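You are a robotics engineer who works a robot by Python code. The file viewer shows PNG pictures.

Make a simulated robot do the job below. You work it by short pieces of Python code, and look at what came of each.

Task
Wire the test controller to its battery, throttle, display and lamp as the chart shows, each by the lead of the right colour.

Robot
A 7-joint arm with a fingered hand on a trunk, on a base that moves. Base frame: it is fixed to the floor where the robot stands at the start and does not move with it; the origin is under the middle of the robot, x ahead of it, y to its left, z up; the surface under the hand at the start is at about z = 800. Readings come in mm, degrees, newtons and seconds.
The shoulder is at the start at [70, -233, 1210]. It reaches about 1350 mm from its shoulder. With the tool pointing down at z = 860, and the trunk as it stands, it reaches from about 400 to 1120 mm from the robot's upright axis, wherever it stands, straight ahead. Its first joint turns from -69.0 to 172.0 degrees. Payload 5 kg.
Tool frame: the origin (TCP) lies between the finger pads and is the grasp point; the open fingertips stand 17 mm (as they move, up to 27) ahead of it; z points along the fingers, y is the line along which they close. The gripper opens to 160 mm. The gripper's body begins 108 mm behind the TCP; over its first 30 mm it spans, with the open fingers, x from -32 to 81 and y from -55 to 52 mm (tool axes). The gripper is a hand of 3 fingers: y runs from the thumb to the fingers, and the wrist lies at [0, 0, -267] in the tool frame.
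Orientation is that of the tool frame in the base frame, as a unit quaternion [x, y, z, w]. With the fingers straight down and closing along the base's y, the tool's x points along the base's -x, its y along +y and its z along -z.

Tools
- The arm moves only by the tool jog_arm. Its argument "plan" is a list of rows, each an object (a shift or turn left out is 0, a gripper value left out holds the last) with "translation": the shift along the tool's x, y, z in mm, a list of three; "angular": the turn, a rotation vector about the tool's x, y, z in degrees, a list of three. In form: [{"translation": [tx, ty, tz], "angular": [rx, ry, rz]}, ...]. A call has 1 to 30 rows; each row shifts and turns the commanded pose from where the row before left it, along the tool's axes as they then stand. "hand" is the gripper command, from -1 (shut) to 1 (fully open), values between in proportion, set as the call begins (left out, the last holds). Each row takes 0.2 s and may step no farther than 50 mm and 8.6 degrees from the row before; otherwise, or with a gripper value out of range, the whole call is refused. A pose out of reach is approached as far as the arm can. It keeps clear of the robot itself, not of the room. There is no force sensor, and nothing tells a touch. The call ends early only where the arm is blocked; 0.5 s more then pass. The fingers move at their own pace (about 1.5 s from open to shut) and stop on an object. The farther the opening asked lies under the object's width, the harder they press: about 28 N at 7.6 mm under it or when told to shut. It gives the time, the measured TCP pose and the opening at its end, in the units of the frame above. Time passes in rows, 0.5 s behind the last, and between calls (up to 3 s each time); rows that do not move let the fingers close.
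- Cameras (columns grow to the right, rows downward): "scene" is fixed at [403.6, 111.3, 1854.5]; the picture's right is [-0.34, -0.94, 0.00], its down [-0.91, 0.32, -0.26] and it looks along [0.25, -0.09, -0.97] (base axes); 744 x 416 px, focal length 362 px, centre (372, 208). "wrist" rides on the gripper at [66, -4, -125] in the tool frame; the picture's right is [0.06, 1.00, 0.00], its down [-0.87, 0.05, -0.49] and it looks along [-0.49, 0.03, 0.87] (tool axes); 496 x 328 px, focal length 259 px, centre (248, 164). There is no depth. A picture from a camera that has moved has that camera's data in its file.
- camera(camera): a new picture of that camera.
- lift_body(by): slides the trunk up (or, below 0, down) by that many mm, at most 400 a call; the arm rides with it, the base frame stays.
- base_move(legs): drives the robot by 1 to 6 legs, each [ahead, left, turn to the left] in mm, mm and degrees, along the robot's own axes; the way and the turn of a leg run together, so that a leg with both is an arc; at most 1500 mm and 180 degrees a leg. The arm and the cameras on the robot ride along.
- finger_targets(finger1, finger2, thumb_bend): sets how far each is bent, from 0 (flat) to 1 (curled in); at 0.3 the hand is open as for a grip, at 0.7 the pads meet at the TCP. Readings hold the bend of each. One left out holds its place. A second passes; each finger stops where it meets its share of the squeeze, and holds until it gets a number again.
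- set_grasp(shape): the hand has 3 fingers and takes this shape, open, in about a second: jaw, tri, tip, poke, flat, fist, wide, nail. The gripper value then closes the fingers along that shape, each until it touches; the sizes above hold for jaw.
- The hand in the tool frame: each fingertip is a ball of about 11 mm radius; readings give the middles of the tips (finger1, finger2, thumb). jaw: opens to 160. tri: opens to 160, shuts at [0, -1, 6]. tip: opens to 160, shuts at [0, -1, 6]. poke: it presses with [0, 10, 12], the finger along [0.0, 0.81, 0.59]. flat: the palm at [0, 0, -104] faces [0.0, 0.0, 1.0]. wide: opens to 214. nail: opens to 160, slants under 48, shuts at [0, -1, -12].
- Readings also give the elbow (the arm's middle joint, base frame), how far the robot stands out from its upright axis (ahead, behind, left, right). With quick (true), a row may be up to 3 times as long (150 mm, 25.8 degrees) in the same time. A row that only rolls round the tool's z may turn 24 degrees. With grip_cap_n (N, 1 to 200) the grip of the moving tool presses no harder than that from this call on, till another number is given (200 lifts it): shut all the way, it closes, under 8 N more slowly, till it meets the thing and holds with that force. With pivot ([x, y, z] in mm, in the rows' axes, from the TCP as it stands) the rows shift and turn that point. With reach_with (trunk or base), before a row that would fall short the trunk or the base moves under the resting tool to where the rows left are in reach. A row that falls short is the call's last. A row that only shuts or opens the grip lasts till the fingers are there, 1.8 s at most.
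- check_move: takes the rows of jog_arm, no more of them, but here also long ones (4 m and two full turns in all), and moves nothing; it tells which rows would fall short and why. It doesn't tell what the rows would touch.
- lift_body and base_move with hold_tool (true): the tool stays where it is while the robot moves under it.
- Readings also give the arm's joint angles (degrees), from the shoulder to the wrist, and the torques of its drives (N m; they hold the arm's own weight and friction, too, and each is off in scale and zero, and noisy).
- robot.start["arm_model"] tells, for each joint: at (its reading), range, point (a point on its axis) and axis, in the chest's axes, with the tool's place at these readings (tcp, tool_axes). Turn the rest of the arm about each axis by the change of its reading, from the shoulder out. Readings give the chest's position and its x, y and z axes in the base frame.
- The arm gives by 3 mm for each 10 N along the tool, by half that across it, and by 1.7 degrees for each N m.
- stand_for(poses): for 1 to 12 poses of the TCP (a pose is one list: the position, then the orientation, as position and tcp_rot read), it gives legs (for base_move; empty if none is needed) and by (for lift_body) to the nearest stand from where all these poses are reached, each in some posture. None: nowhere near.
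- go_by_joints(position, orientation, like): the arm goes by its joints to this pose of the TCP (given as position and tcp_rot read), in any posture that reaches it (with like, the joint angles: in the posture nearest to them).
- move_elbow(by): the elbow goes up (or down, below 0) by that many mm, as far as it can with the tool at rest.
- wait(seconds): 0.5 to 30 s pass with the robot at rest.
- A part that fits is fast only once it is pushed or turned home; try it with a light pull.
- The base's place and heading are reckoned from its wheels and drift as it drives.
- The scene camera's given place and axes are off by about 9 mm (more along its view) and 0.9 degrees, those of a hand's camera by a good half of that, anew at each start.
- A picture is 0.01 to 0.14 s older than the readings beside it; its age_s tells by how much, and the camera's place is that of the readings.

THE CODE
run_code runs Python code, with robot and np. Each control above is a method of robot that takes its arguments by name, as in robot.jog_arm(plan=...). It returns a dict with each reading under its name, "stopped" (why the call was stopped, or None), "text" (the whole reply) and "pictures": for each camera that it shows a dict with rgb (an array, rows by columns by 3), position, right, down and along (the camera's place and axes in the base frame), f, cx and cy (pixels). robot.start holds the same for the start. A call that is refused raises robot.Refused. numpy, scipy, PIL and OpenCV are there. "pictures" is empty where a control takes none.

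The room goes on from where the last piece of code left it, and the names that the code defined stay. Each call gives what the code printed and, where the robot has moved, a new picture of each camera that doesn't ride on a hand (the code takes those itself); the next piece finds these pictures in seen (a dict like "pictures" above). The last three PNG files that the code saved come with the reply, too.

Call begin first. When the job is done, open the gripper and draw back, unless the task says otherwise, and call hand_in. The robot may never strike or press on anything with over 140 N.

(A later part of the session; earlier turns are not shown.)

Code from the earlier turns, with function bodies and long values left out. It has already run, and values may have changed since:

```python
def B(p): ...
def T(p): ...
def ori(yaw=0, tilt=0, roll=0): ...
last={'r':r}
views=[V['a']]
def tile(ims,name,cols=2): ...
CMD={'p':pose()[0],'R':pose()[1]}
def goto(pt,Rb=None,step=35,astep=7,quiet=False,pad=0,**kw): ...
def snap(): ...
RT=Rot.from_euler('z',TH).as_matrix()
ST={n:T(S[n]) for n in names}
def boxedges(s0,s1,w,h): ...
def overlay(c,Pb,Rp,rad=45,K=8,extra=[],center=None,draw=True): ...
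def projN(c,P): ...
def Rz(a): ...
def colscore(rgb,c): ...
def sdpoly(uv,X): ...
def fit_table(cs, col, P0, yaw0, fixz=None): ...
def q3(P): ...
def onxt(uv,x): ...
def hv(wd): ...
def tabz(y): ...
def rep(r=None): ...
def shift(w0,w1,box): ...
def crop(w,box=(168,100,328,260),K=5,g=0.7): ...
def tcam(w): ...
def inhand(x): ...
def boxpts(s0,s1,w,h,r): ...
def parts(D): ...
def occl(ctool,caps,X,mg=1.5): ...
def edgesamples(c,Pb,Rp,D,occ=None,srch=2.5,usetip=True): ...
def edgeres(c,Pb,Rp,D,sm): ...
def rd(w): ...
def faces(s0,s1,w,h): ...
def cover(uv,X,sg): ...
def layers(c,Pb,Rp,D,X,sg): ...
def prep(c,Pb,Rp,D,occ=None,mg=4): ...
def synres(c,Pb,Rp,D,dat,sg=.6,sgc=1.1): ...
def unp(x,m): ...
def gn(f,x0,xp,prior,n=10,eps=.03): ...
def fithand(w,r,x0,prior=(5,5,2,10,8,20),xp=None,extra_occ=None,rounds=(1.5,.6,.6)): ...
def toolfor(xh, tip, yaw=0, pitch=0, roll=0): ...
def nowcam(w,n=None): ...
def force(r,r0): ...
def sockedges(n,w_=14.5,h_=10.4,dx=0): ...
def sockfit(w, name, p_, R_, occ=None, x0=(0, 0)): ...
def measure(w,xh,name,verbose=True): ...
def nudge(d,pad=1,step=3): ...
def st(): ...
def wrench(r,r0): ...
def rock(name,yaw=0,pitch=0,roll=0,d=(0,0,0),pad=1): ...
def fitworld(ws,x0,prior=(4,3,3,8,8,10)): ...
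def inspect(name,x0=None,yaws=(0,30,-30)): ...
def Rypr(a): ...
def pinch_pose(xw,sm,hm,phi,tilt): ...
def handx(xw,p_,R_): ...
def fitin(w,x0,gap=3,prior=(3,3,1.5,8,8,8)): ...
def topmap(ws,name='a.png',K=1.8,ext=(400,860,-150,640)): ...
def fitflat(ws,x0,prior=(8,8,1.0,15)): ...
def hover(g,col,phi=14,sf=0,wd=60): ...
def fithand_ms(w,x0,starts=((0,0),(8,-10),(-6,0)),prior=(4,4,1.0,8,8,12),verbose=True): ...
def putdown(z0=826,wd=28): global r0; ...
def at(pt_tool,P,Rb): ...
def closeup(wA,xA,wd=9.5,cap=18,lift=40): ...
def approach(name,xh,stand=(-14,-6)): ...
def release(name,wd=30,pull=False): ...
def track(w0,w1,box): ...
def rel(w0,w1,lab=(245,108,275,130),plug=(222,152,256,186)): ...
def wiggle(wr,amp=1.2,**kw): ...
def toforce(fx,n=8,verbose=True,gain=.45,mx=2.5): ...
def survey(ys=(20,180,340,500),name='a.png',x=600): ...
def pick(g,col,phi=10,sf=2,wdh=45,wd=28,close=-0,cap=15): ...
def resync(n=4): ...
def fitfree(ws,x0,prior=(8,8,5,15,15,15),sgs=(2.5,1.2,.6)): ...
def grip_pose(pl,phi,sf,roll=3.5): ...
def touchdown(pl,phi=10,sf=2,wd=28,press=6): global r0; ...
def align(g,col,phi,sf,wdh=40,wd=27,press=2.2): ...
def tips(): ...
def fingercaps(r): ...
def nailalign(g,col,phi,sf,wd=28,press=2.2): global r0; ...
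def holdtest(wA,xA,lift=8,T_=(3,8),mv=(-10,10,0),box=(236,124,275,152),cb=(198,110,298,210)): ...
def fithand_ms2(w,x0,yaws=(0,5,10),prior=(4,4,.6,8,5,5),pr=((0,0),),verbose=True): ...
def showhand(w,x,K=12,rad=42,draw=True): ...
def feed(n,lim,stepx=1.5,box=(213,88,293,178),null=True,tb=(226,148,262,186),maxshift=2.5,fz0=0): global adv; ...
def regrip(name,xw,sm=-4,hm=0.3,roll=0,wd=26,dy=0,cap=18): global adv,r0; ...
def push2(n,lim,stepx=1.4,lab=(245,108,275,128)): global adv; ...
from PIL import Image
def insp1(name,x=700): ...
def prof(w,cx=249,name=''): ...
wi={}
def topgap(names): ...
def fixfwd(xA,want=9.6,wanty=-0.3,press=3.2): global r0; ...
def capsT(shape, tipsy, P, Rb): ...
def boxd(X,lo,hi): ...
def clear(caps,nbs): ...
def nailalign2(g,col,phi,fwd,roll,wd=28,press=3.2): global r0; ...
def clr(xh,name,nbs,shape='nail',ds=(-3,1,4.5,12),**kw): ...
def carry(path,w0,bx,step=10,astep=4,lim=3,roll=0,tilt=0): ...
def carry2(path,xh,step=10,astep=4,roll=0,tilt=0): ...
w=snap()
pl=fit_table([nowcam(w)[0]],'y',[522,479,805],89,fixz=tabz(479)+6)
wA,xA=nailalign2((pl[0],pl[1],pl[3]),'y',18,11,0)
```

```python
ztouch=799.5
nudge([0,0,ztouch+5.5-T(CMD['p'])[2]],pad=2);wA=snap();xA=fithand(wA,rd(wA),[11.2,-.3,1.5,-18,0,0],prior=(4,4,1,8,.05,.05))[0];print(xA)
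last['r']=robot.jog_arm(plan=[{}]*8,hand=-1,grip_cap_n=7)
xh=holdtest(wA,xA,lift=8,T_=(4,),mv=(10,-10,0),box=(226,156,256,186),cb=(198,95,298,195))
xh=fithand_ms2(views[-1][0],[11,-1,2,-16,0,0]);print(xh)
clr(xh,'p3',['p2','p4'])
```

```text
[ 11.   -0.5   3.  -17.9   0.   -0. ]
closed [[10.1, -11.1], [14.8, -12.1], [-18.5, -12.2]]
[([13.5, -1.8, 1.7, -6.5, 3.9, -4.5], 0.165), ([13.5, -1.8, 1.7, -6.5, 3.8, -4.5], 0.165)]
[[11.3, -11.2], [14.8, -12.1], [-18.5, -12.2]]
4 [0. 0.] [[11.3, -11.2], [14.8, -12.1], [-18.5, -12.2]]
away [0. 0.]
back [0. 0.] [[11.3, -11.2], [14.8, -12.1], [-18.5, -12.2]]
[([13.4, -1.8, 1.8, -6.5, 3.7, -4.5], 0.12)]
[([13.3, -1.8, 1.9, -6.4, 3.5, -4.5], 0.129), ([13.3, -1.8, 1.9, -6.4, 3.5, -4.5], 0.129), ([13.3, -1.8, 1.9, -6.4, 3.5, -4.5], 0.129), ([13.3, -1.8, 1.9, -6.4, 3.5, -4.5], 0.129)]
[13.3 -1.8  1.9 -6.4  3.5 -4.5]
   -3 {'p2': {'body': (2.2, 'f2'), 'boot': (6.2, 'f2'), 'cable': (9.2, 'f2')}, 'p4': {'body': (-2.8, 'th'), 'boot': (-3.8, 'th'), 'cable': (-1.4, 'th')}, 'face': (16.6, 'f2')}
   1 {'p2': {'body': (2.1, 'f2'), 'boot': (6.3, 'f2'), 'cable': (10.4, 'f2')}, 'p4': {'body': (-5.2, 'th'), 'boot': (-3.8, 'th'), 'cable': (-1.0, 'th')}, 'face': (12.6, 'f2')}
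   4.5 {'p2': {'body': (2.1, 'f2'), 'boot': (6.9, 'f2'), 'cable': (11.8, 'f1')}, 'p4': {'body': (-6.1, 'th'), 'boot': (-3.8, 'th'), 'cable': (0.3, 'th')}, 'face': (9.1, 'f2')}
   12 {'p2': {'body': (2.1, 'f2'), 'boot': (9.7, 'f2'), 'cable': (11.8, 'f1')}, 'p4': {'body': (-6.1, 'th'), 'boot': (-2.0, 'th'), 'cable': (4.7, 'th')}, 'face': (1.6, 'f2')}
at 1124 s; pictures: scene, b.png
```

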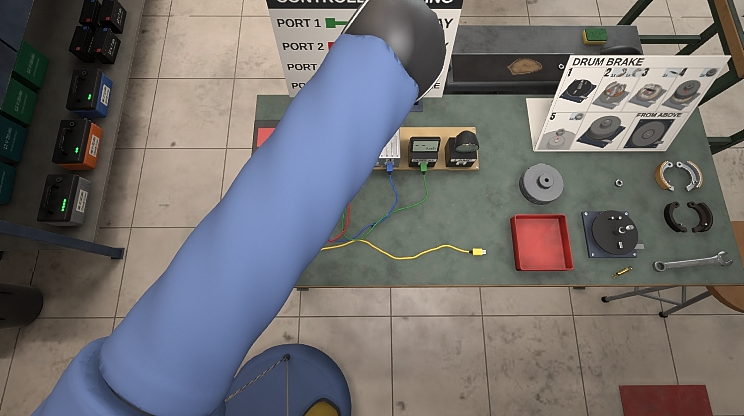

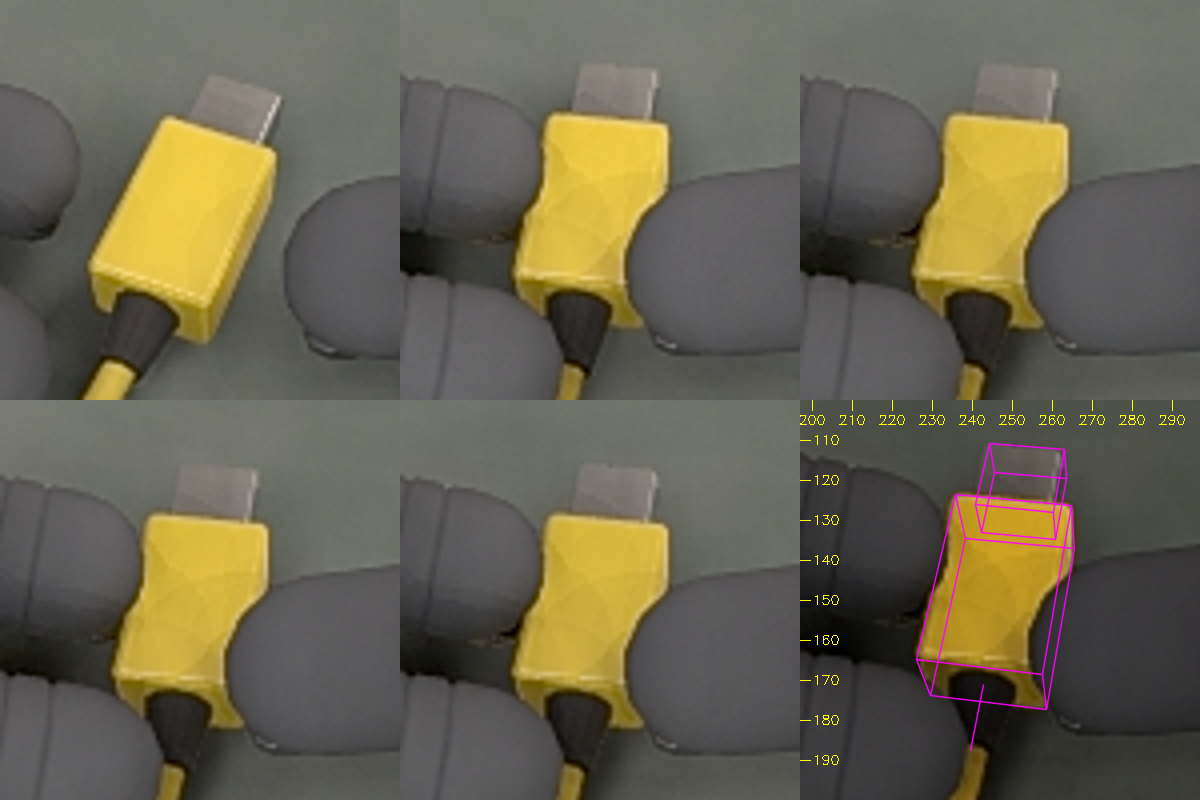

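```python
nudge([0,0,-7.5],step=3,pad=1);last['r']=robot.jog_arm(plan=[{}]*4,hand=hv(28));nudge([0,0,20],step=8,pad=2);w=snap()
def lowalign(pl0,phi,fwd,zin,roll,ztouch,wy=-.6):
    w=snap();pl,ims=fitflat([w],np.array(pl0,float),prior=(8,8,.05,15));print('plug',pl)
    Rg=ori(pl[3]+phi,0,roll);P=np.array(pl[:3])-T(Rg@[-fwd,wy,-zin]);P[2]=ztouch+8.3-zin
    goto(P+[0,0,10],Rg,step=6,astep=3,pad=1,hand=hv(28),quiet=True);goto(P,Rg,step=4,pad=2,quiet=True)
    for k in range(2):
        wA=snap();xA=fithand(wA,rd(wA),handx([*pl[:3],pl[3],0,0],CMD['p'],CMD['R'])*[1,1,0,1,1,1]+[0,0,zin,0,0,0],prior=(4,4,.4,8,.05,.05))[0];print('before',xA)
        d_=T(CMD['R']@[-1,0,0])*(xA[0]-fwd)+T(CMD['R']@[0,1,0])*(xA[1]-wy);d_[2]=0
        if np.abs(d_).max()<.7 or k: break
        nudge(d_,pad=2)
    return wA,xA
wA,xA=lowalign([521.4,477.1,805.2,93],17,11.5,0.3,-5,ztouch)
last['r']=robot.jog_arm(plan=[{}]*8,hand=-1,grip_cap_n=7)
xh=holdtest(wA,xA,lift=8,T_=(4,),mv=(10,-10,0),box=(226,156,256,186),cb=(198,95,298,195))
xh=fithand_ms2(views[-1][0],[13,-1,0,-14,2,0]);print(xh)
clr(xh,'p3',['p2','p4'])
```

```text
plug [522.4 478.2 805.2  97.2]
before [ 10.8  -0.8  -0.2 -16.3  -1.4   4.7]
closed [[7.7, -13.0], [15.2, -12.3], [-16.9, -13.4]]
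[([12.4, -0.4, -3.6, -16.1, -1.4, -1.1], 0.126), ([12.3, -0.4, -3.5, -15.9, -1.7, -0.8], 0.126)]
[[7.8, -14.6], [15.5, -9.6], [-16.9, -13.4]]
4 [0.8 0.2] [[7.8, -14.6], [16.3, -11.4], [-16.9, -12.2]]
away [0.8 0.2]
back [0.8 0.2] [[7.8, -14.6], [16.3, -11.4], [-16.9, -12.2]]
[([12.2, -0.8, -3.0, -15.3, -2.1, 3.7], 0.145)]
[([10.4, -1.0, -0.3, -14.1, -5.0, 5.3], 0.137), ([10.4, -1.0, -0.3, -14.1, -5.0, 5.3], 0.137), ([10.4, -1.1, -0.2, -14.0, -5.6, 5.3], 0.137), ([10.4, -1.1, -0.2, -14.0, -5.6, 5.3], 0.137)]
[ 10.4  -1.   -0.3 -14.1  -5.    5.3]
   -3 {'p2': {'body': (-1.8, 'f2'), 'boot': (-0.8, 'f2'), 'cable': (1.6, 'f2')}, 'p4': {'body': (2.4, 'th'), 'boot': (5.7, 'th'), 'cable': (8.7, 'th')}, 'face': (17.3, 'th')}
   1 {'p2': {'body': (-3.3, 'f2'), 'boot': (-0.8, 'f2'), 'cable': (2.1, 'f2')}, 'p4': {'body': (1.9, 'th'), 'boot': (5.8, 'th'), 'cable': (10.0, 'th')}, 'face': (13.3, 'th')}
   4.5 {'p2': {'body': (-3.5, 'f2'), 'boot': (-0.8, 'f2'), 'cable': (3.2, 'f2')}, 'p4': {'body': (1.9, 'th'), 'boot': (6.4, 'th'), 'cable': (11.5, 'th')}, 'face': (9.8, 'th')}
   12 {'p2': {'body': (-3.5, 'f2'), 'boot': (1.0, 'f2'), 'cable': (7.5, 'f2')}, 'p4': {'body': (1.9, 'th'), 'boot': (9.3, 'th'), 'cable': (15.8, 'th')}, 'face': (2.3, 'th')}
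at 1140 s; pictures: scene, b.png
```

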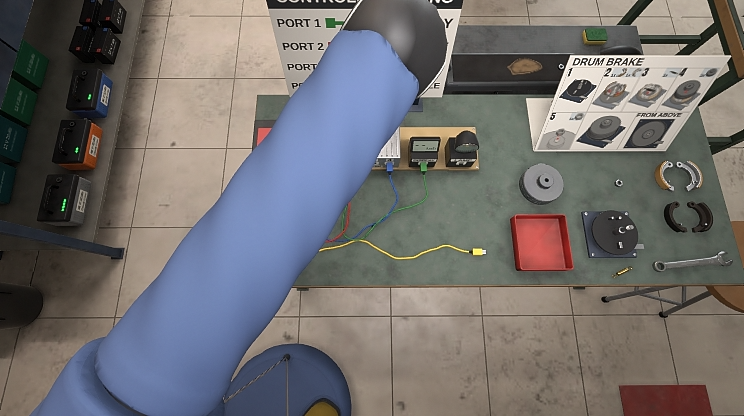

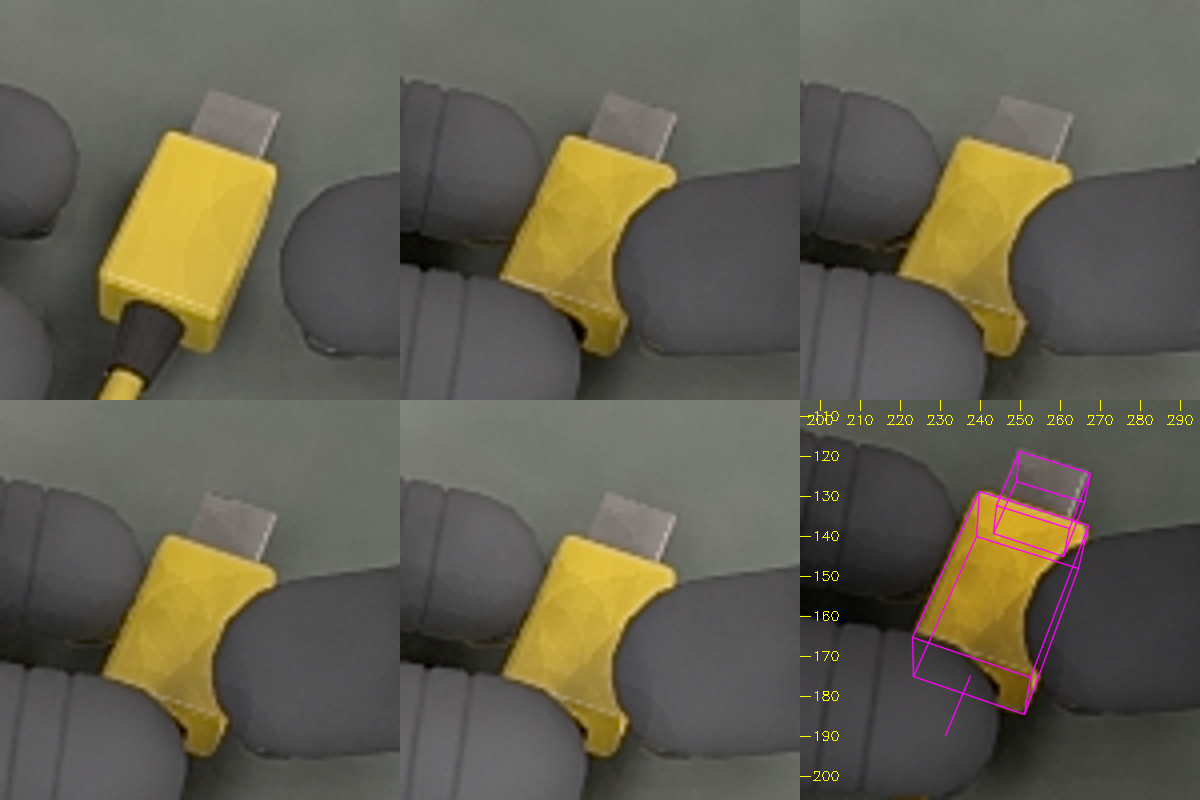

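```python
nudge([0,0,-7],step=3,pad=1);last['r']=robot.jog_arm(plan=[{}]*4,hand=hv(28));nudge([0,0,14],step=8,pad=2);w=snap()
tile([crop(w,(178,90,308,220),5)],'b.png',1)
tp=[[15,10.5,-11.3],[-15,15,-12.2],[0,-18.5,-12.8]]
def nailh(xh_):
    Pt,Rt=inhand(np.array(xh_,float));return [(Rt.T@(np.array(q_)-Pt)).round(1).tolist() for q_ in ([15,3,-2],[-15,7.4,-2],[0,-10.9,-2])]
for xh_ in ([13.3,-1.8,1.9,-6.4,3.5,-4.5],[12.3,-.6,-2.5,-15.5,-2,3],[12.5,-1.8,1,-7,-5,2],[12.5,-1.8,0,-7,-5,2],[12.5,-1.8,0,-7,-8,3],[12.5,-1.8,-1,-7,-8,3],[12.5,-1.8,-1,-7,-8,0],[12.5,-1.8,-2,-7,-12,3]):
    P_,Rb_=toolfor(np.array(xh_),ST['p3']+[8,0,0]);c_=clear(capsT('nail',tp,P_,Rb_),['p2','p4']);print(xh_,'nails',nailh(xh_),'\n    ',c_['p2']['body'],c_['p2']['boot'],c_['p2']['cable'],c_['p4']['body'],c_['p4']['boot'],c_['face'])
```

```text
[13.3, -1.8, 1.9, -6.4, 3.5, -4.5] nails [[-28.6, 1.5, 2.0], [0.7, 9.3, 0.8], [-12.2, -10.6, 0.0]] 
     (2.2, 'f2') (8.0, 'f2') (12.3, 'f1') (-5.4, 'th') (-2.8, 'th') (5.6, 'f2')
[12.3, -0.6, -2.5, -15.5, -2, 3] nails [[-27.4, -3.6, 3.7], [0.3, 8.7, 4.1], [-9.3, -13.0, 4.9]] 
     (1.7, 'f2') (5.0, 'f2') (9.2, 'f2') (2.7, 'th') (8.5, 'th') (5.7, 'th')
[12.5, -1.8, 1, -7, -5, 2] nails [[-27.9, 1.4, -1.5], [1.3, 9.5, 0.8], [-11.3, -10.5, 0.4]] 
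     (-1.4, 'f2') (3.0, 'f2') (5.2, 'f1') (-1.5, 'th') (1.8, 'th') (6.6, 'f2')
[12.5, -1.8, 0, -7, -5, 2] nails [[-27.9, 1.4, -0.5], [1.2, 9.5, 1.8], [-11.4, -10.5, 1.4]] 
     (-0.5, 'f2') (3.8, 'f2') (5.9, 'f1') (-0.6, 'th') (2.8, 'th') (6.7, 'f2')
[12.5, -1.8, 0, -7, -8, 3] nails [[-27.9, 1.3, -2.0], [1.1, 9.5, 1.7], [-11.5, -10.5, 1.0]] 
     (-1.3, 'f2') (2.6, 'f2') (4.1, 'f1') (-0.4, 'th') (3.0, 'th') (7.3, 'f2')
[12.5, -1.8, -1, -7, -8, 3] nails [[-28.0, 1.4, -1.0], [0.9, 9.6, 2.7], [-11.6, -10.5, 1.9]] 
     (-0.4, 'f2') (3.4, 'f2') (4.8, 'f1') (0.5, 'th') (4.0, 'th') (7.5, 'f2')
[12.5, -1.8, -1, -7, -8, 0] nails [[-28.0, 1.4, -0.9], [0.9, 9.4, 3.2], [-11.6, -10.6, 1.4]] 
     (1.6, 'f2') (5.7, 'f2') (6.6, 'f1') (-1.4, 'th') (1.6, 'th') (7.5, 'f2')
[12.5, -1.8, -2, -7, -12, 3] nails [[-28.1, 1.3, -2.0], [0.5, 9.6, 3.7], [-11.9, -10.5, 2.1]] 
     (0.3, 'f2') (3.6, 'f2') (3.8, 'f1') (0.8, 'th') (4.2, 'th') (8.6, 'f2')
at 1144 s; pictures: scene, b.png
```

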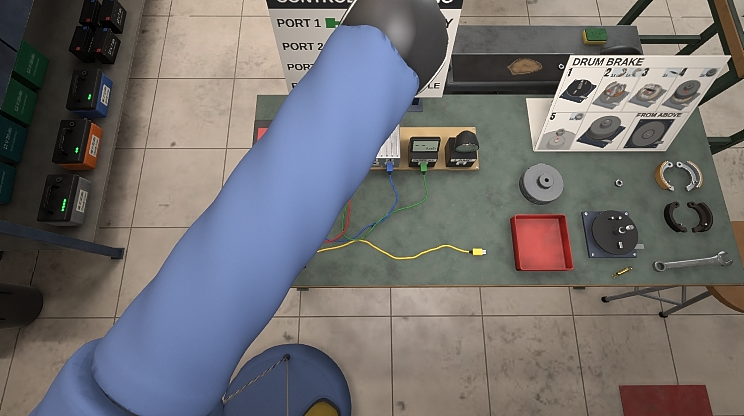

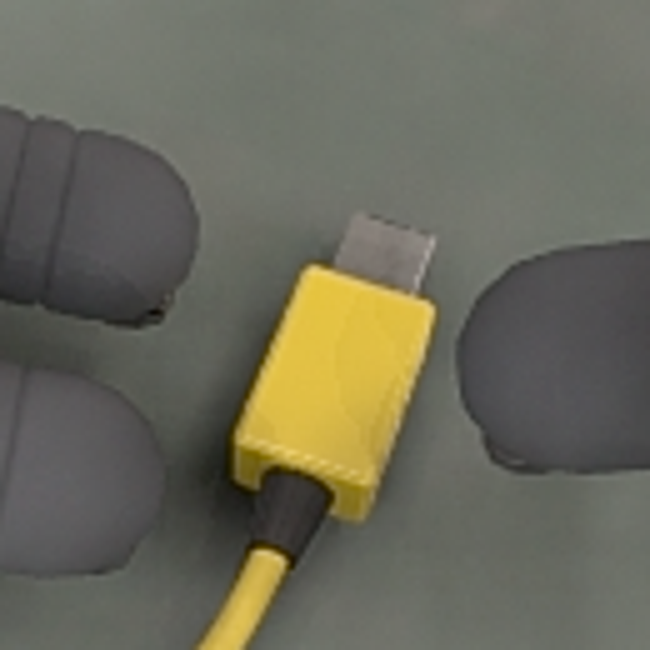

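```python
def lowalign2(pl0,xw,zc):
    w=snap();pl,ims=fitflat([w],np.array(pl0,float),prior=(8,8,.05,15));print('plug',pl)
    xw=np.array(xw,float);Pt,Rt=inhand(xw);Rg=RT@Rz(pl[3])@Rt.T;P=np.array([pl[0],pl[1],zc])-T(Rg@Pt)
    goto(P+[0,0,10],Rg,step=6,astep=3,pad=1,hand=hv(28),quiet=True);goto(P,Rg,step=4,pad=2)
    for k in range(3):
        wA=snap();xA=fithand(wA,rd(wA),xw,prior=(4,4,.4,8,.05,.05))[0];print('before',xA)
        d_=T(CMD['R']@[-1,0,0])*(xA[0]-xw[0])+T(CMD['R']@[0,1,0])*(xA[1]-xw[1]);d_[2]=0
        if np.abs(d_).max()<.7 or k==2: break
        nudge(d_*.8,pad=2)
    return wA,xA
wA,xA=lowalign2([522,478,805.2,97],[11,-.8,0.2,-16,-8,4.5],807.4)
last['r']=robot.jog_arm(plan=[{}]*8,hand=-1,grip_cap_n=7)
w1=snap();nudge([0,0,8],step=3,pad=2);w2=snap();xh=fithand_ms2(w2,[12,-1.5,0,-14,-6,2]);print(xh,tips())
last['r']=robot.wait(seconds=4);nudge([10,-10,0],step=4,pad=2);nudge([-10,10,0],step=4,pad=2);w3=snap();print(track(w2,w3,(226,156,256,186)),tips())
xh=fithand_ms2(w3,[12,-1.5,0,-14,-6,2]);print(xh,nailh(xh))
clr(xh,'p3',['p2','p4'])
tile([crop(w_,(198,100,298,200),5) for w_ in (wA,w1,w2,w3)]+[overlay(tcam(w3),*inhand(xh),rad=50,K=5)],'b.png',3)
```

```text
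plug [524.  477.4 805.2  99. ]
T [526.9 466.9 806.4] yaw,roll,tilt [114.8  -6.3   6.7] w 28.2 q [-4.7, 99.0, -68.3, 127.1, -8.6, -25.9, -52.3] stop None
before [ 11.6  -0.   -0.6 -15.8  -8.    4.5]
before [ 11.   -0.5  -0.2 -15.8  -8.    4.5]
[([12.0, -1.4, -1.5, -7.1, -7.0, 0.7], 0.15), ([12.0, -1.4, -1.5, -7.1, -7.0, 0.7], 0.15), ([12.0, -1.4, -1.5, -7.1, -7.0, 0.7], 0.15), ([12.0, -1.4, -1.5, -7.1, -7.0, 0.7], 0.15)]
[12.  -1.4 -1.5 -7.1 -7.   0.7] [[10.8, -12.2], [14.9, -10.6], [-17.7, -13.3]]
[0. 0.] [[10.8, -12.2], [14.9, -10.6], [-17.7, -13.3]]
[([12.0, -1.5, -1.5, -7.1, -6.9, 0.5], 0.152), ([12.0, -1.5, -1.5, -7.1, -6.9, 0.5], 0.152), ([12.0, -1.5, -1.5, -7.1, -6.9, 0.5], 0.152), ([12.0, -1.5, -1.5, -7.1, -6.9, 0.5], 0.152)]
[12.  -1.5 -1.5 -7.1 -6.9  0.5] [[-27.6, 1.1, 0.2], [1.5, 9.2, 3.6], [-11.1, -10.8, 2.3]]
   -3 {'p2': {'body': (1.0, 'f2'), 'boot': (3.8, 'f2'), 'cable': (6.4, 'f2')}, 'p4': {'body': (3.7, 'th'), 'boot': (3.4, 'th'), 'cable': (5.7, 'th')}, 'face': (17.6, 'f2')}
   1 {'p2': {'body': (0.5, 'f2'), 'boot': (3.8, 'f2'), 'cable': (7.3, 'f2')}, 'p4': {'body': (1.7, 'th'), 'boot': (3.3, 'th'), 'cable': (5.8, 'th')}, 'face': (13.6, 'f2')}
   4.5 {'p2': {'body': (0.5, 'f2'), 'boot': (4.0, 'f2'), 'cable': (7.9, 'f1')}, 'p4': {'body': (0.5, 'th'), 'boot': (3.3, 'th'), 'cable': (6.4, 'th')}, 'face': (10.1, 'f2')}
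   12 {'p2': {'body': (0.5, 'f2'), 'boot': (6.4, 'f2'), 'cable': (7.9, 'f1')}, 'p4': {'body': (0.2, 'th'), 'boot': (4.0, 'th'), 'cable': (9.3, 'th')}, 'face': (2.6, 'f2')}
at 1157 s; pictures: scene, b.png
```

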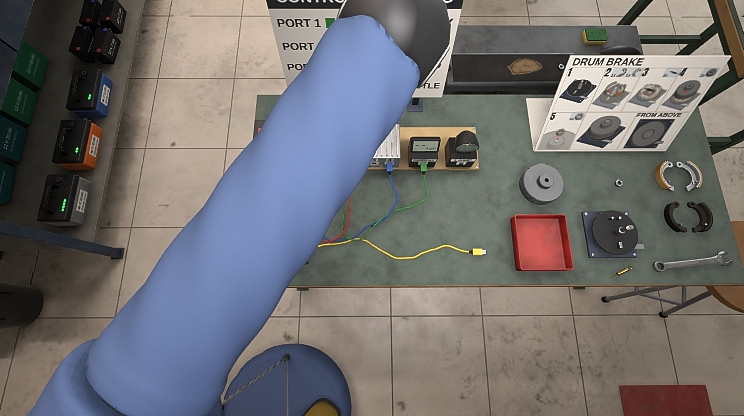

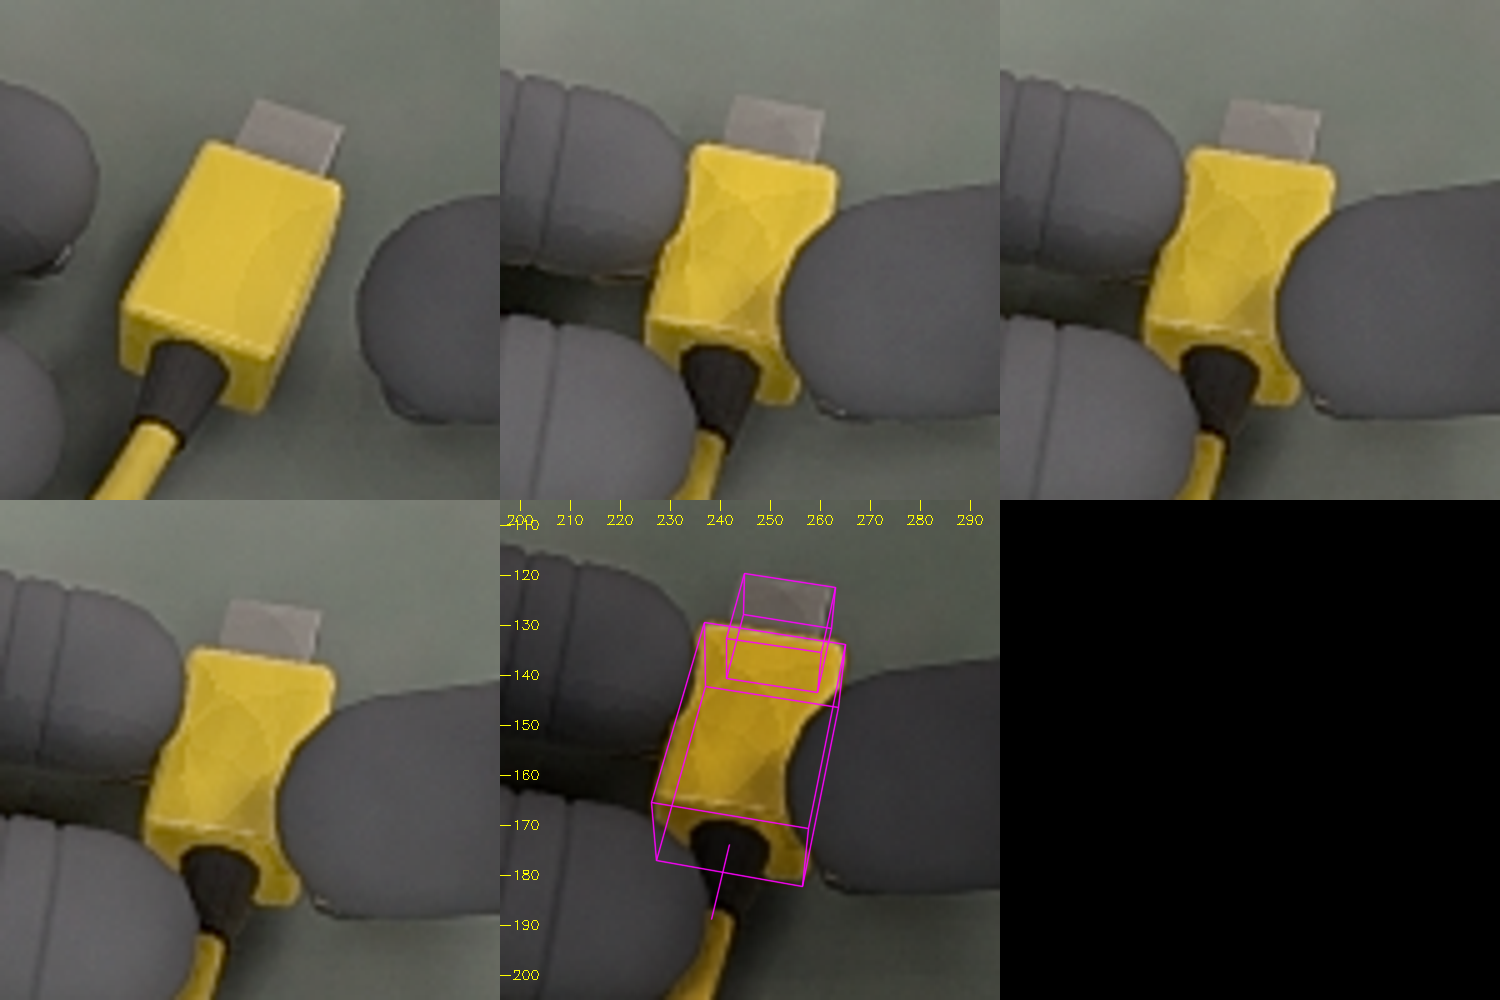

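```python
xh2=carry2([([535,455,835],110),([562,430,858],92),([600,385,868],65),([630,315,870],35),([650,250,870],14),([665,226,868],7)],xh,roll=-1,tilt=7)
```

```text
[535, 455, 835] 110 [12.9 -1.4 -2.6 -8.3 -2.4 -4. ] [[8.7, -12.8], [14.9, -10.6], [-17.7, -13.3]]
[562, 430, 858] 92 [12.8 -1.4 -2.4 -8.2 -2.2 -3.3] [[8.7, -12.8], [14.9, -10.6], [-17.7, -13.3]]
[600, 385, 868] 65 [13.1 -1.4 -2.7 -7.9 -3.2 -1.9] [[8.7, -12.8], [14.9, -10.6], [-17.7, -13.3]]
[630, 315, 870] 35 [13.3 -1.3 -3.2 -7.7 -2.7 -3.4] [[8.7, -12.8], [14.9, -10.6], [-17.7, -13.3]]
[650, 250, 870] 14 [13.2 -1.4 -2.7 -8.  -2.5 -4.8] [[8.7, -12.8], [14.9, -10.6], [-17.7, -13.3]]
CHANGED
at 1166 s; pictures: scene, a.png, b.png
```

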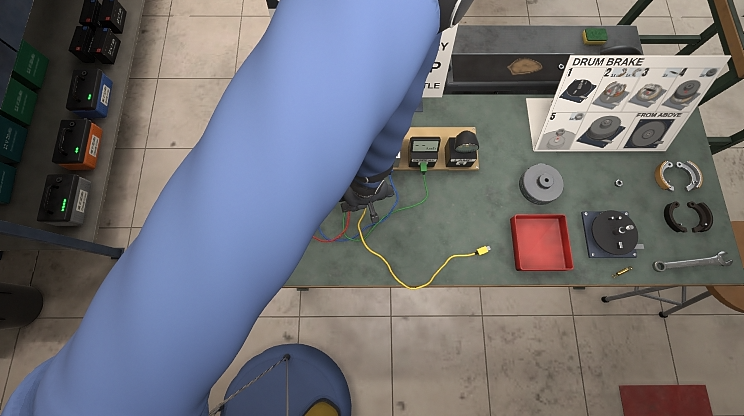

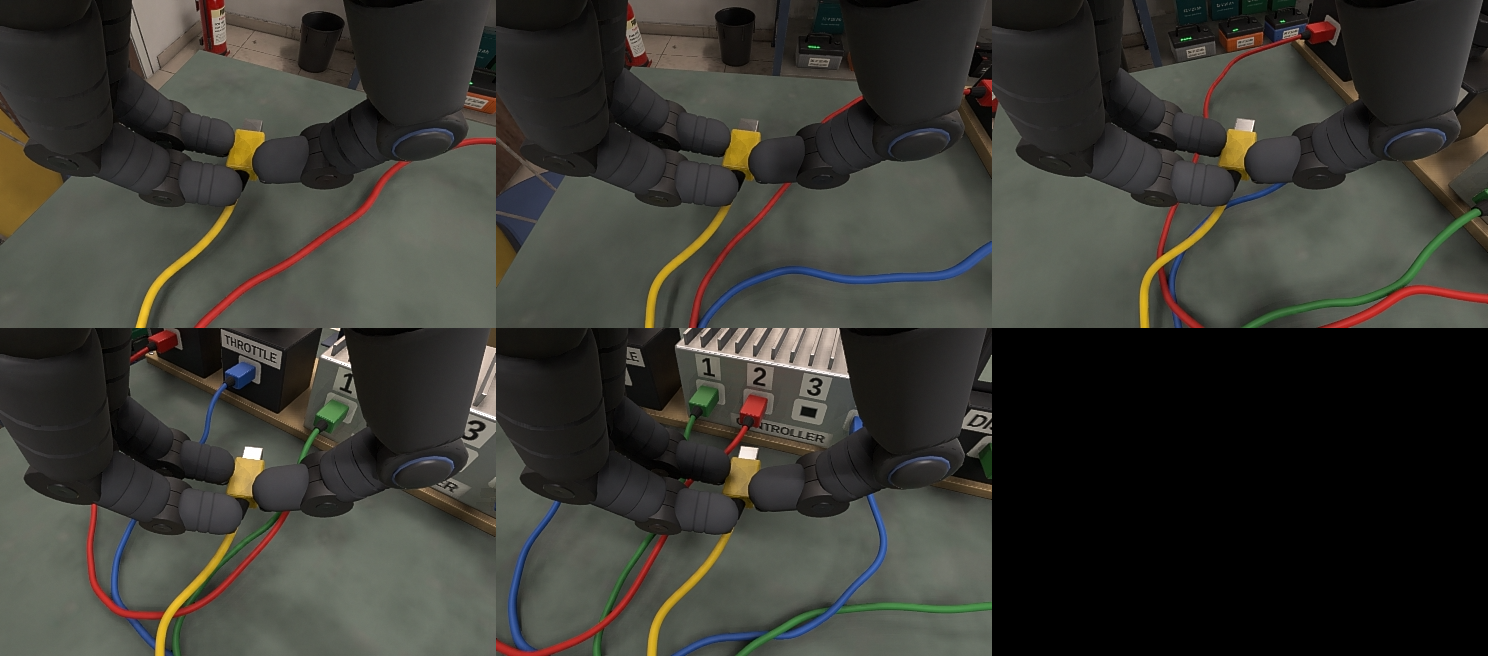

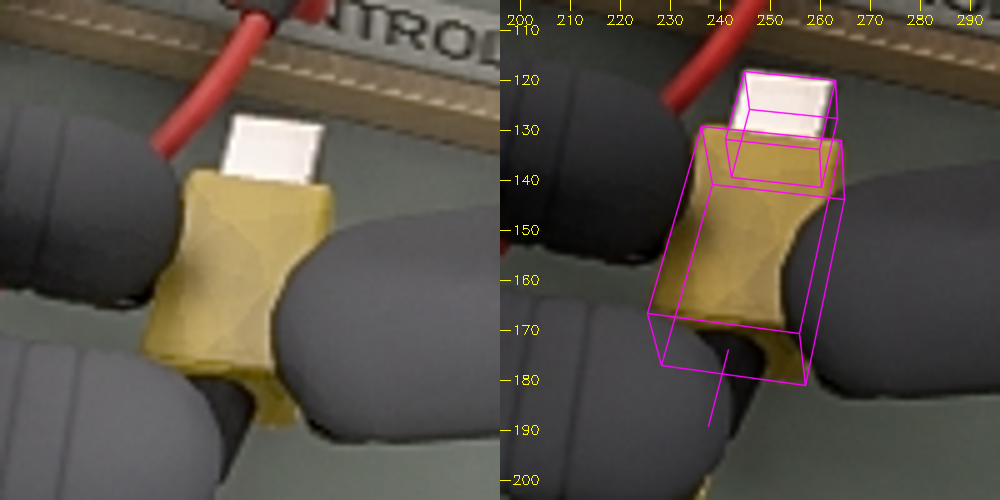

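```python
goto([668,226,866],ori(8,3,2),step=10,astep=3,pad=2,quiet=True);resync(2);w=snap()
xh2=fithand_ms2(w,[13,-1.4,-2.3,-13,-2.6,-3]);print(xh2,nailh(xh2),tips())
xh=np.array([13,-1.4,-2.4,-8,-2.7,-3.2])
for kw in ({},dict(roll=-2,pitch=-2)):
    print(kw);clr(xh,'p3',['p2','p4'],**kw)
tile([crop(w,(198,100,298,200),5),overlay(tcam(w),*inhand(xh),rad=50,K=5)],'b.png')
```

```text
resync [-0.8 -0.4  1.4] [-0.2  0.4 -0.1]
[([13.3, -1.3, -3.0, -8.1, -2.0, -4.8], 0.282), ([13.3, -1.3, -3.0, -8.1, -2.0, -4.8], 0.282), ([13.3, -1.3, -3.0, -8.1, -2.0, -4.8], 0.282), ([13.3, -1.3, -3.0, -8.1, -2.0, -4.8], 0.282)]
[13.3 -1.3 -3.  -8.1 -2.  -4.8] [[-28.8, -0.0, 4.0], [0.3, 8.4, 5.8], [-12.0, -11.7, 3.6]] [[8.7, -12.8], [14.9, -10.3], [-17.7, -13.3]]
{}
   -3 {'p2': {'body': (4.1, 'f2'), 'boot': (7.4, 'f2'), 'cable': (9.9, 'f2')}, 'p4': {'body': (1.9, 'th'), 'boot': (1.8, 'th'), 'cable': (4.2, 'th')}, 'face': (17.9, 'f2')}
   1 {'p2': {'body': (3.6, 'f2'), 'boot': (7.4, 'f2'), 'cable': (10.7, 'f2')}, 'p4': {'body': (0.2, 'th'), 'boot': (1.8, 'th'), 'cable': (4.4, 'th')}, 'face': (13.9, 'f2')}
   4.5 {'p2': {'body': (3.6, 'f2'), 'boot': (7.6, 'f2'), 'cable': (11.8, 'f2')}, 'p4': {'body': (-0.6, 'th'), 'boot': (1.8, 'th'), 'cable': (5.3, 'th')}, 'face': (10.4, 'f2')}
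   12 {'p2': {'body': (3.6, 'f2'), 'boot': (9.6, 'f2'), 'cable': (15.0, 'f1')}, 'p4': {'body': (-0.7, 'th'), 'boot': (2.9, 'th'), 'cable': (8.7, 'th')}, 'face': (2.9, 'f2')}
{'roll': -2, 'pitch': -2}
   -3 {'p2': {'body': (3.6, 'f2'), 'boot': (6.9, 'f2'), 'cable': (9.5, 'f2')}, 'p4': {'body': (3.9, 'th'), 'boot': (4.5, 'th'), 'cable': (6.9, 'th')}, 'face': (17.5, 'f2')}
   1 {'p2': {'body': (3.3, 'f2'), 'boot': (6.9, 'f2'), 'cable': (10.4, 'f2')}, 'p4': {'body': (2.5, 'th'), 'boot': (4.5, 'th'), 'cable': (7.2, 'th')}, 'face': (13.5, 'f2')}
   4.5 {'p2': {'body': (3.3, 'f2'), 'boot': (7.1, 'f2'), 'cable': (11.6, 'f2')}, 'p4': {'body': (1.8, 'th'), 'boot': (4.5, 'th'), 'cable': (8.1, 'th')}, 'face': (10.0, 'f2')}
   12 {'p2': {'body': (3.3, 'f2'), 'boot': (9.4, 'f2'), 'cable': (15.4, 'f1')}, 'p4': {'body': (1.7, 'th'), 'boot': (5.8, 'th'), 'cable': (11.3, 'th')}, 'face': (2.5, 'f2')}
at 1168 s; pictures: scene, b.png
```

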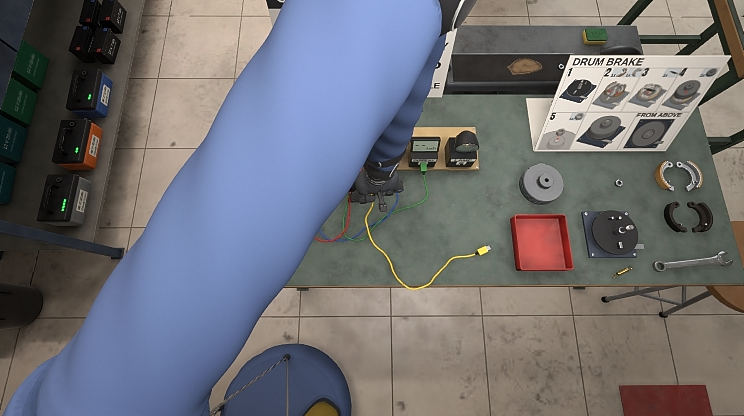

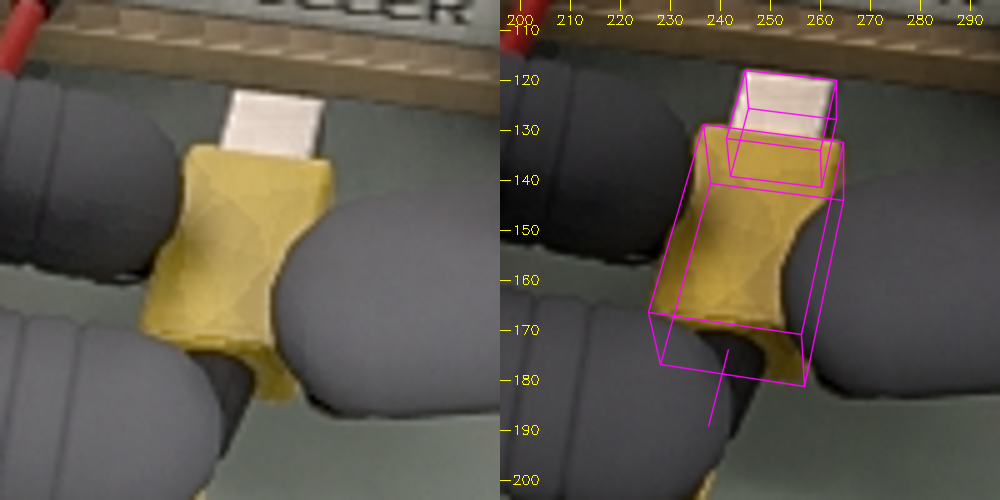

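```python
xh=np.array([13.15,-1.35,-2.7,-8,-1.8,-2.2])
e=approach('p3',xh);tile([crop(views[-1][0],(150,70,350,230),5)],'b.png',1)
```

```text
T [719.2 224.2 849.8] yaw,roll,tilt [7.9 2.1 2.6] w 5.9 q [1.6, 109.2, -83.6, 104.0, -4.4, 4.3, 49.1] stop None
tip - socket [-13.79, -0.67, -1.12] ypr [-0.   0.2  0.1] fit [ 0.8  0.3 13.2  9.2] true-cmd [ 0.2 -0.6 -1.3]
tip - socket [-6.67, 0.44, 0.14] ypr [-0.1  0.3 -0. ] fit [ 0.3  0.4 13.6  9.7] true-cmd [-0.5 -0.2 -1.1]
[([13.1, -1.4, -2.8, -8.2, -2.4, -6.2], 0.51)]
at 1173 s; pictures: scene, a.png, b.png
```

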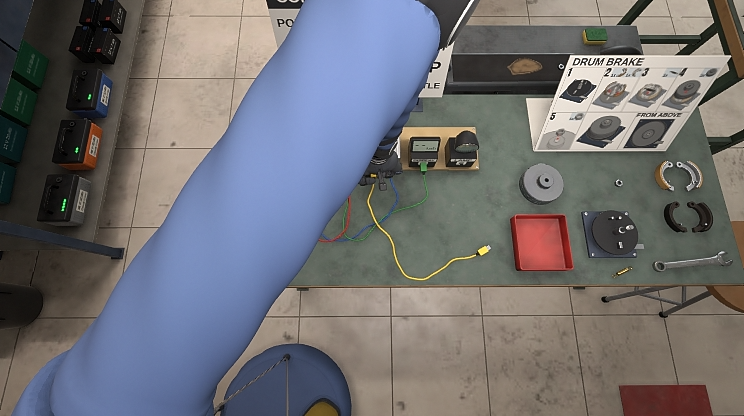

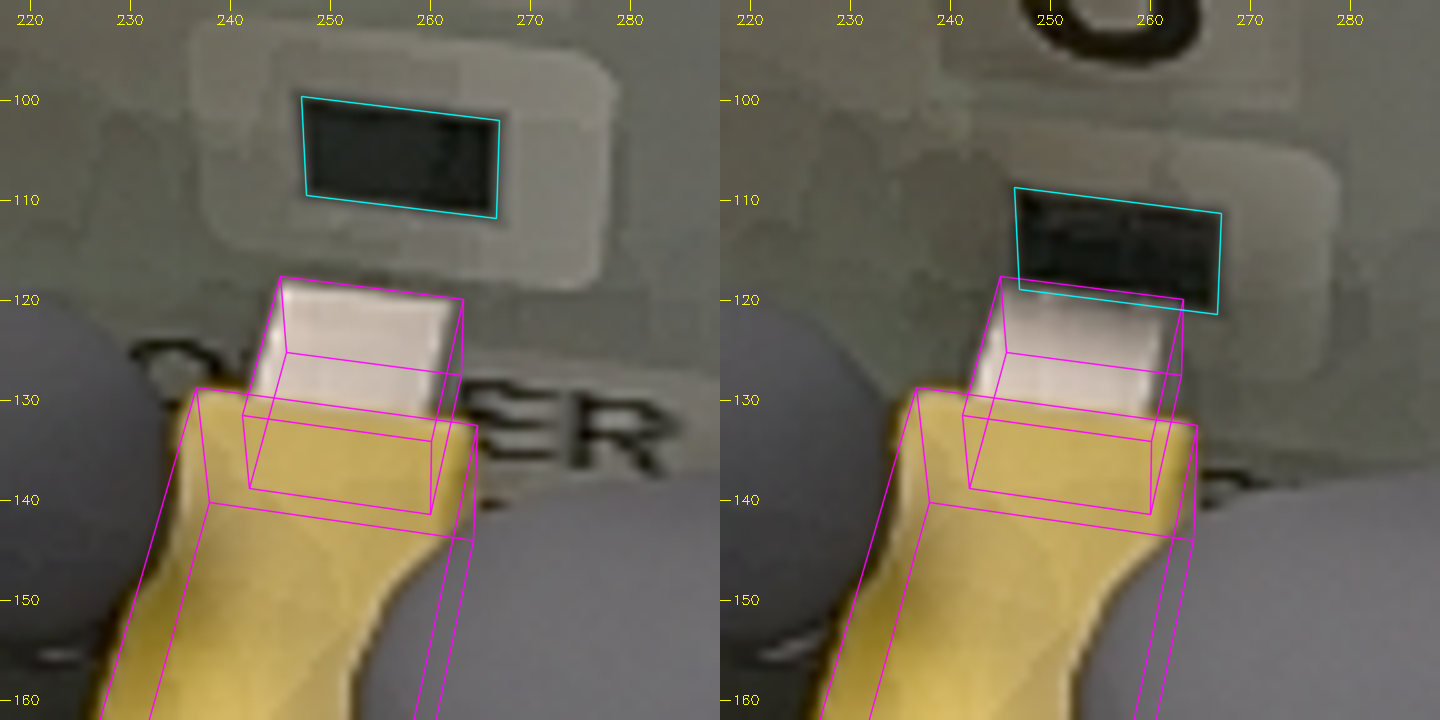

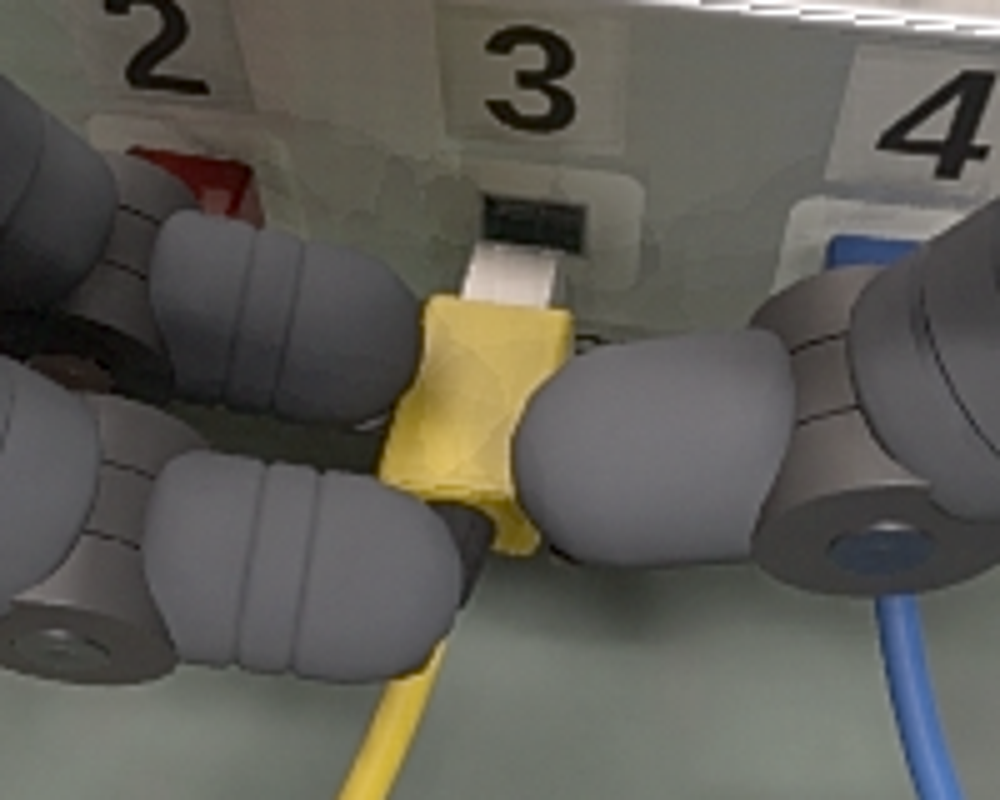

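```python
r0=last['r'];nudge([3,-.3,0],pad=2);w=snap();st();e,a,im=measure(w,xh,'p3');tile([im],'a.png',1)
```

```text
F [0.2 0.1 0.6] err [-0.2  0.8 -0.3] rot [-0.  -0.5 -0.1] w 5.9 dtq [0.39, 0.79, -0.02, 0.51, 0.09, -0.11, 0.0]
tip - socket [-3.28, -0.13, 0.84] ypr [-0.   0.3  0. ] fit [ 0.7  0.5 13.5 10.3] true-cmd [-0.1 -0.5 -0.5]
at 1174 s; pictures: scene, a.png
```

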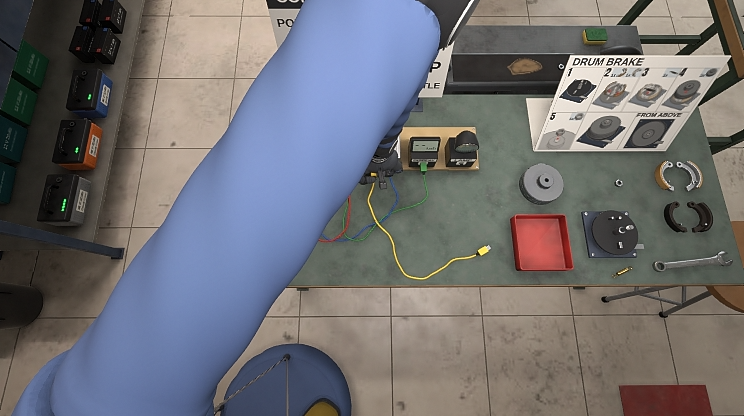

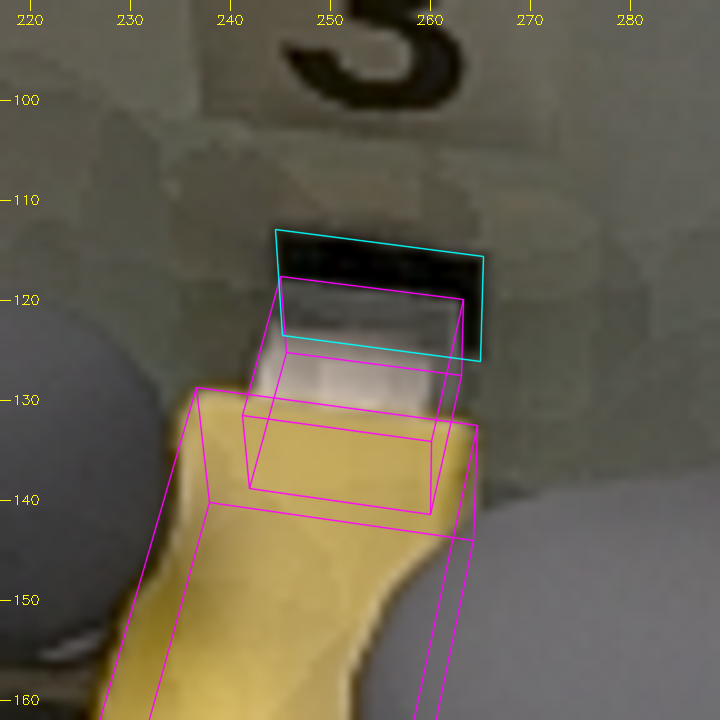

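```python
nudge([0.3,0,-0.3]);r0=last['r'];adv=-3.0;snap();feed(8,5.5,null=False,tb=(226,156,258,186),box=(213,98,293,188),maxshift=2.2)
```

```text
-1.5 F [-0.5  0.2  0.3] j7 -0.02 cmd [731.4 224.3 852.6] shift [0. 0.]
0.0 F [0.3 0.5 0.6] j7 -0.01 cmd [732.9 224.3 852.6] shift [0.  0.4]
1.5 F [ 1.8 -0.  -0.3] j7 -0.07 cmd [734.4 224.3 852.6] shift [-0.1  0.4]
3.0 F [ 1.9 -0.1  1.9] j7 0.04 cmd [735.9 224.3 852.6] shift [-0.1  0.2]
4.5 F [1.9 0.1 1.1] j7 -0.04 cmd [737.4 224.3 852.6] shift [0.1 4.4]
at 1177 s; pictures: scene, a.png
```

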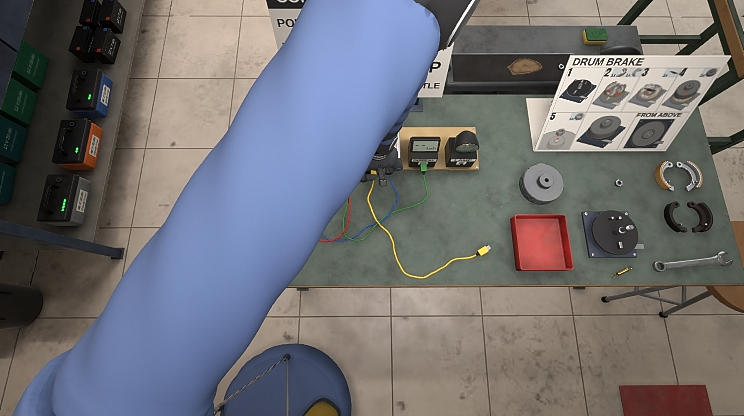

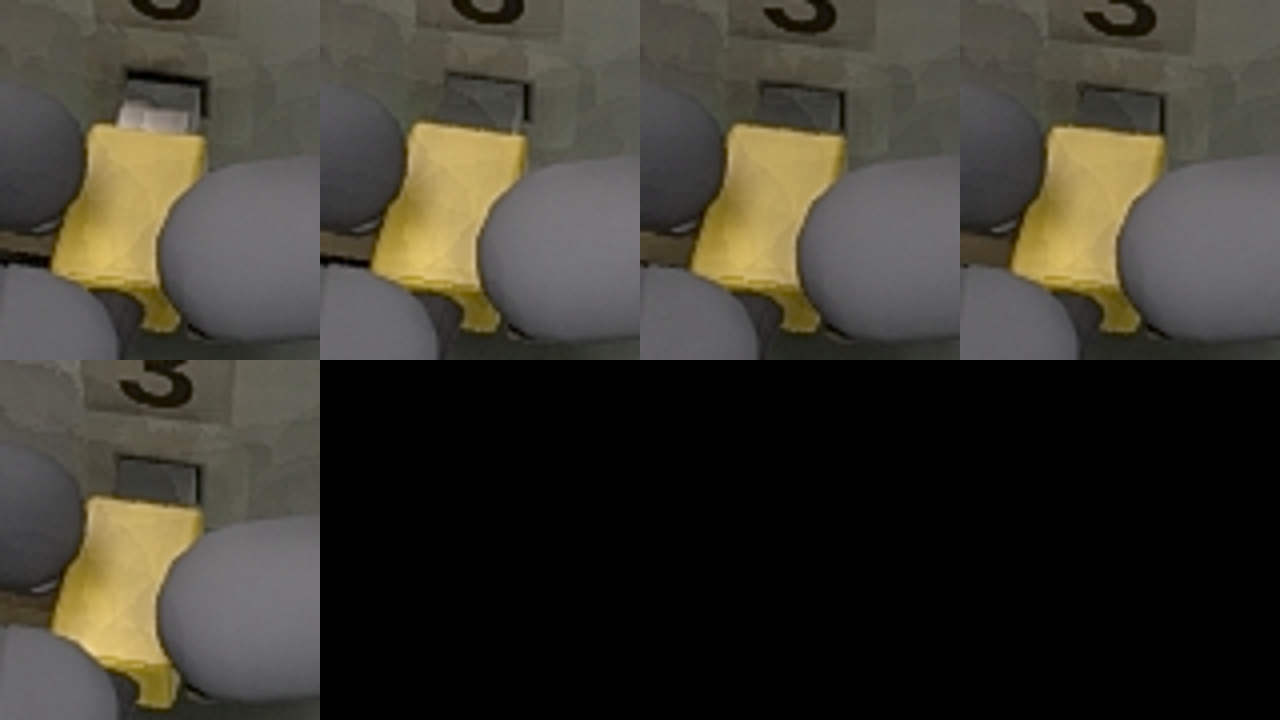

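```python
w=snap();st();print(tips())
xs=fithand_ms2(w,[10.8,-1.3,-2.7,-13,-2,0]);print(xs,nailh(xs))
e,a,im=measure(w,xs,'p3')
tile([crop(views[-3][0],(208,105,288,195),7),crop(w,(208,105,288,195),7),overlay(tcam(w),*inhand(xs),rad=45,K=7)],'a.png',3)
```

```text
F [1.9 0.1 1.1] err [-0.8  0.  -1.9] rot [ 0.1 -0.4 -0.2] w 5.9 dtq [0.89, 1.57, 0.92, -1.54, 0.47, -0.43, -0.04]
[[8.7, -12.8], [14.9, -10.3], [-17.7, -13.3]]
[([10.6, -1.1, -2.8, -9.7, 0.1, -6.6], 0.27), ([10.6, -1.1, -2.8, -9.7, 0.1, -6.6], 0.27), ([10.6, -1.1, -2.8, -9.7, 0.1, -6.6], 0.27), ([10.6, -1.1, -2.8, -9.7, 0.1, -6.6], 0.27)]
[10.6 -1.1 -2.8 -9.7  0.1 -6.6] [[-25.9, -0.8, 4.8], [2.9, 8.5, 5.8], [-8.8, -11.9, 3.4]]
tip - socket [1.5, -0.94, 0.67] ypr [-1.8  2.  -4.3] fit [-0.   0.6 14.3 10.4] true-cmd [-0.5 -0.4 -0.9]
at 1177 s; pictures: a.png
```

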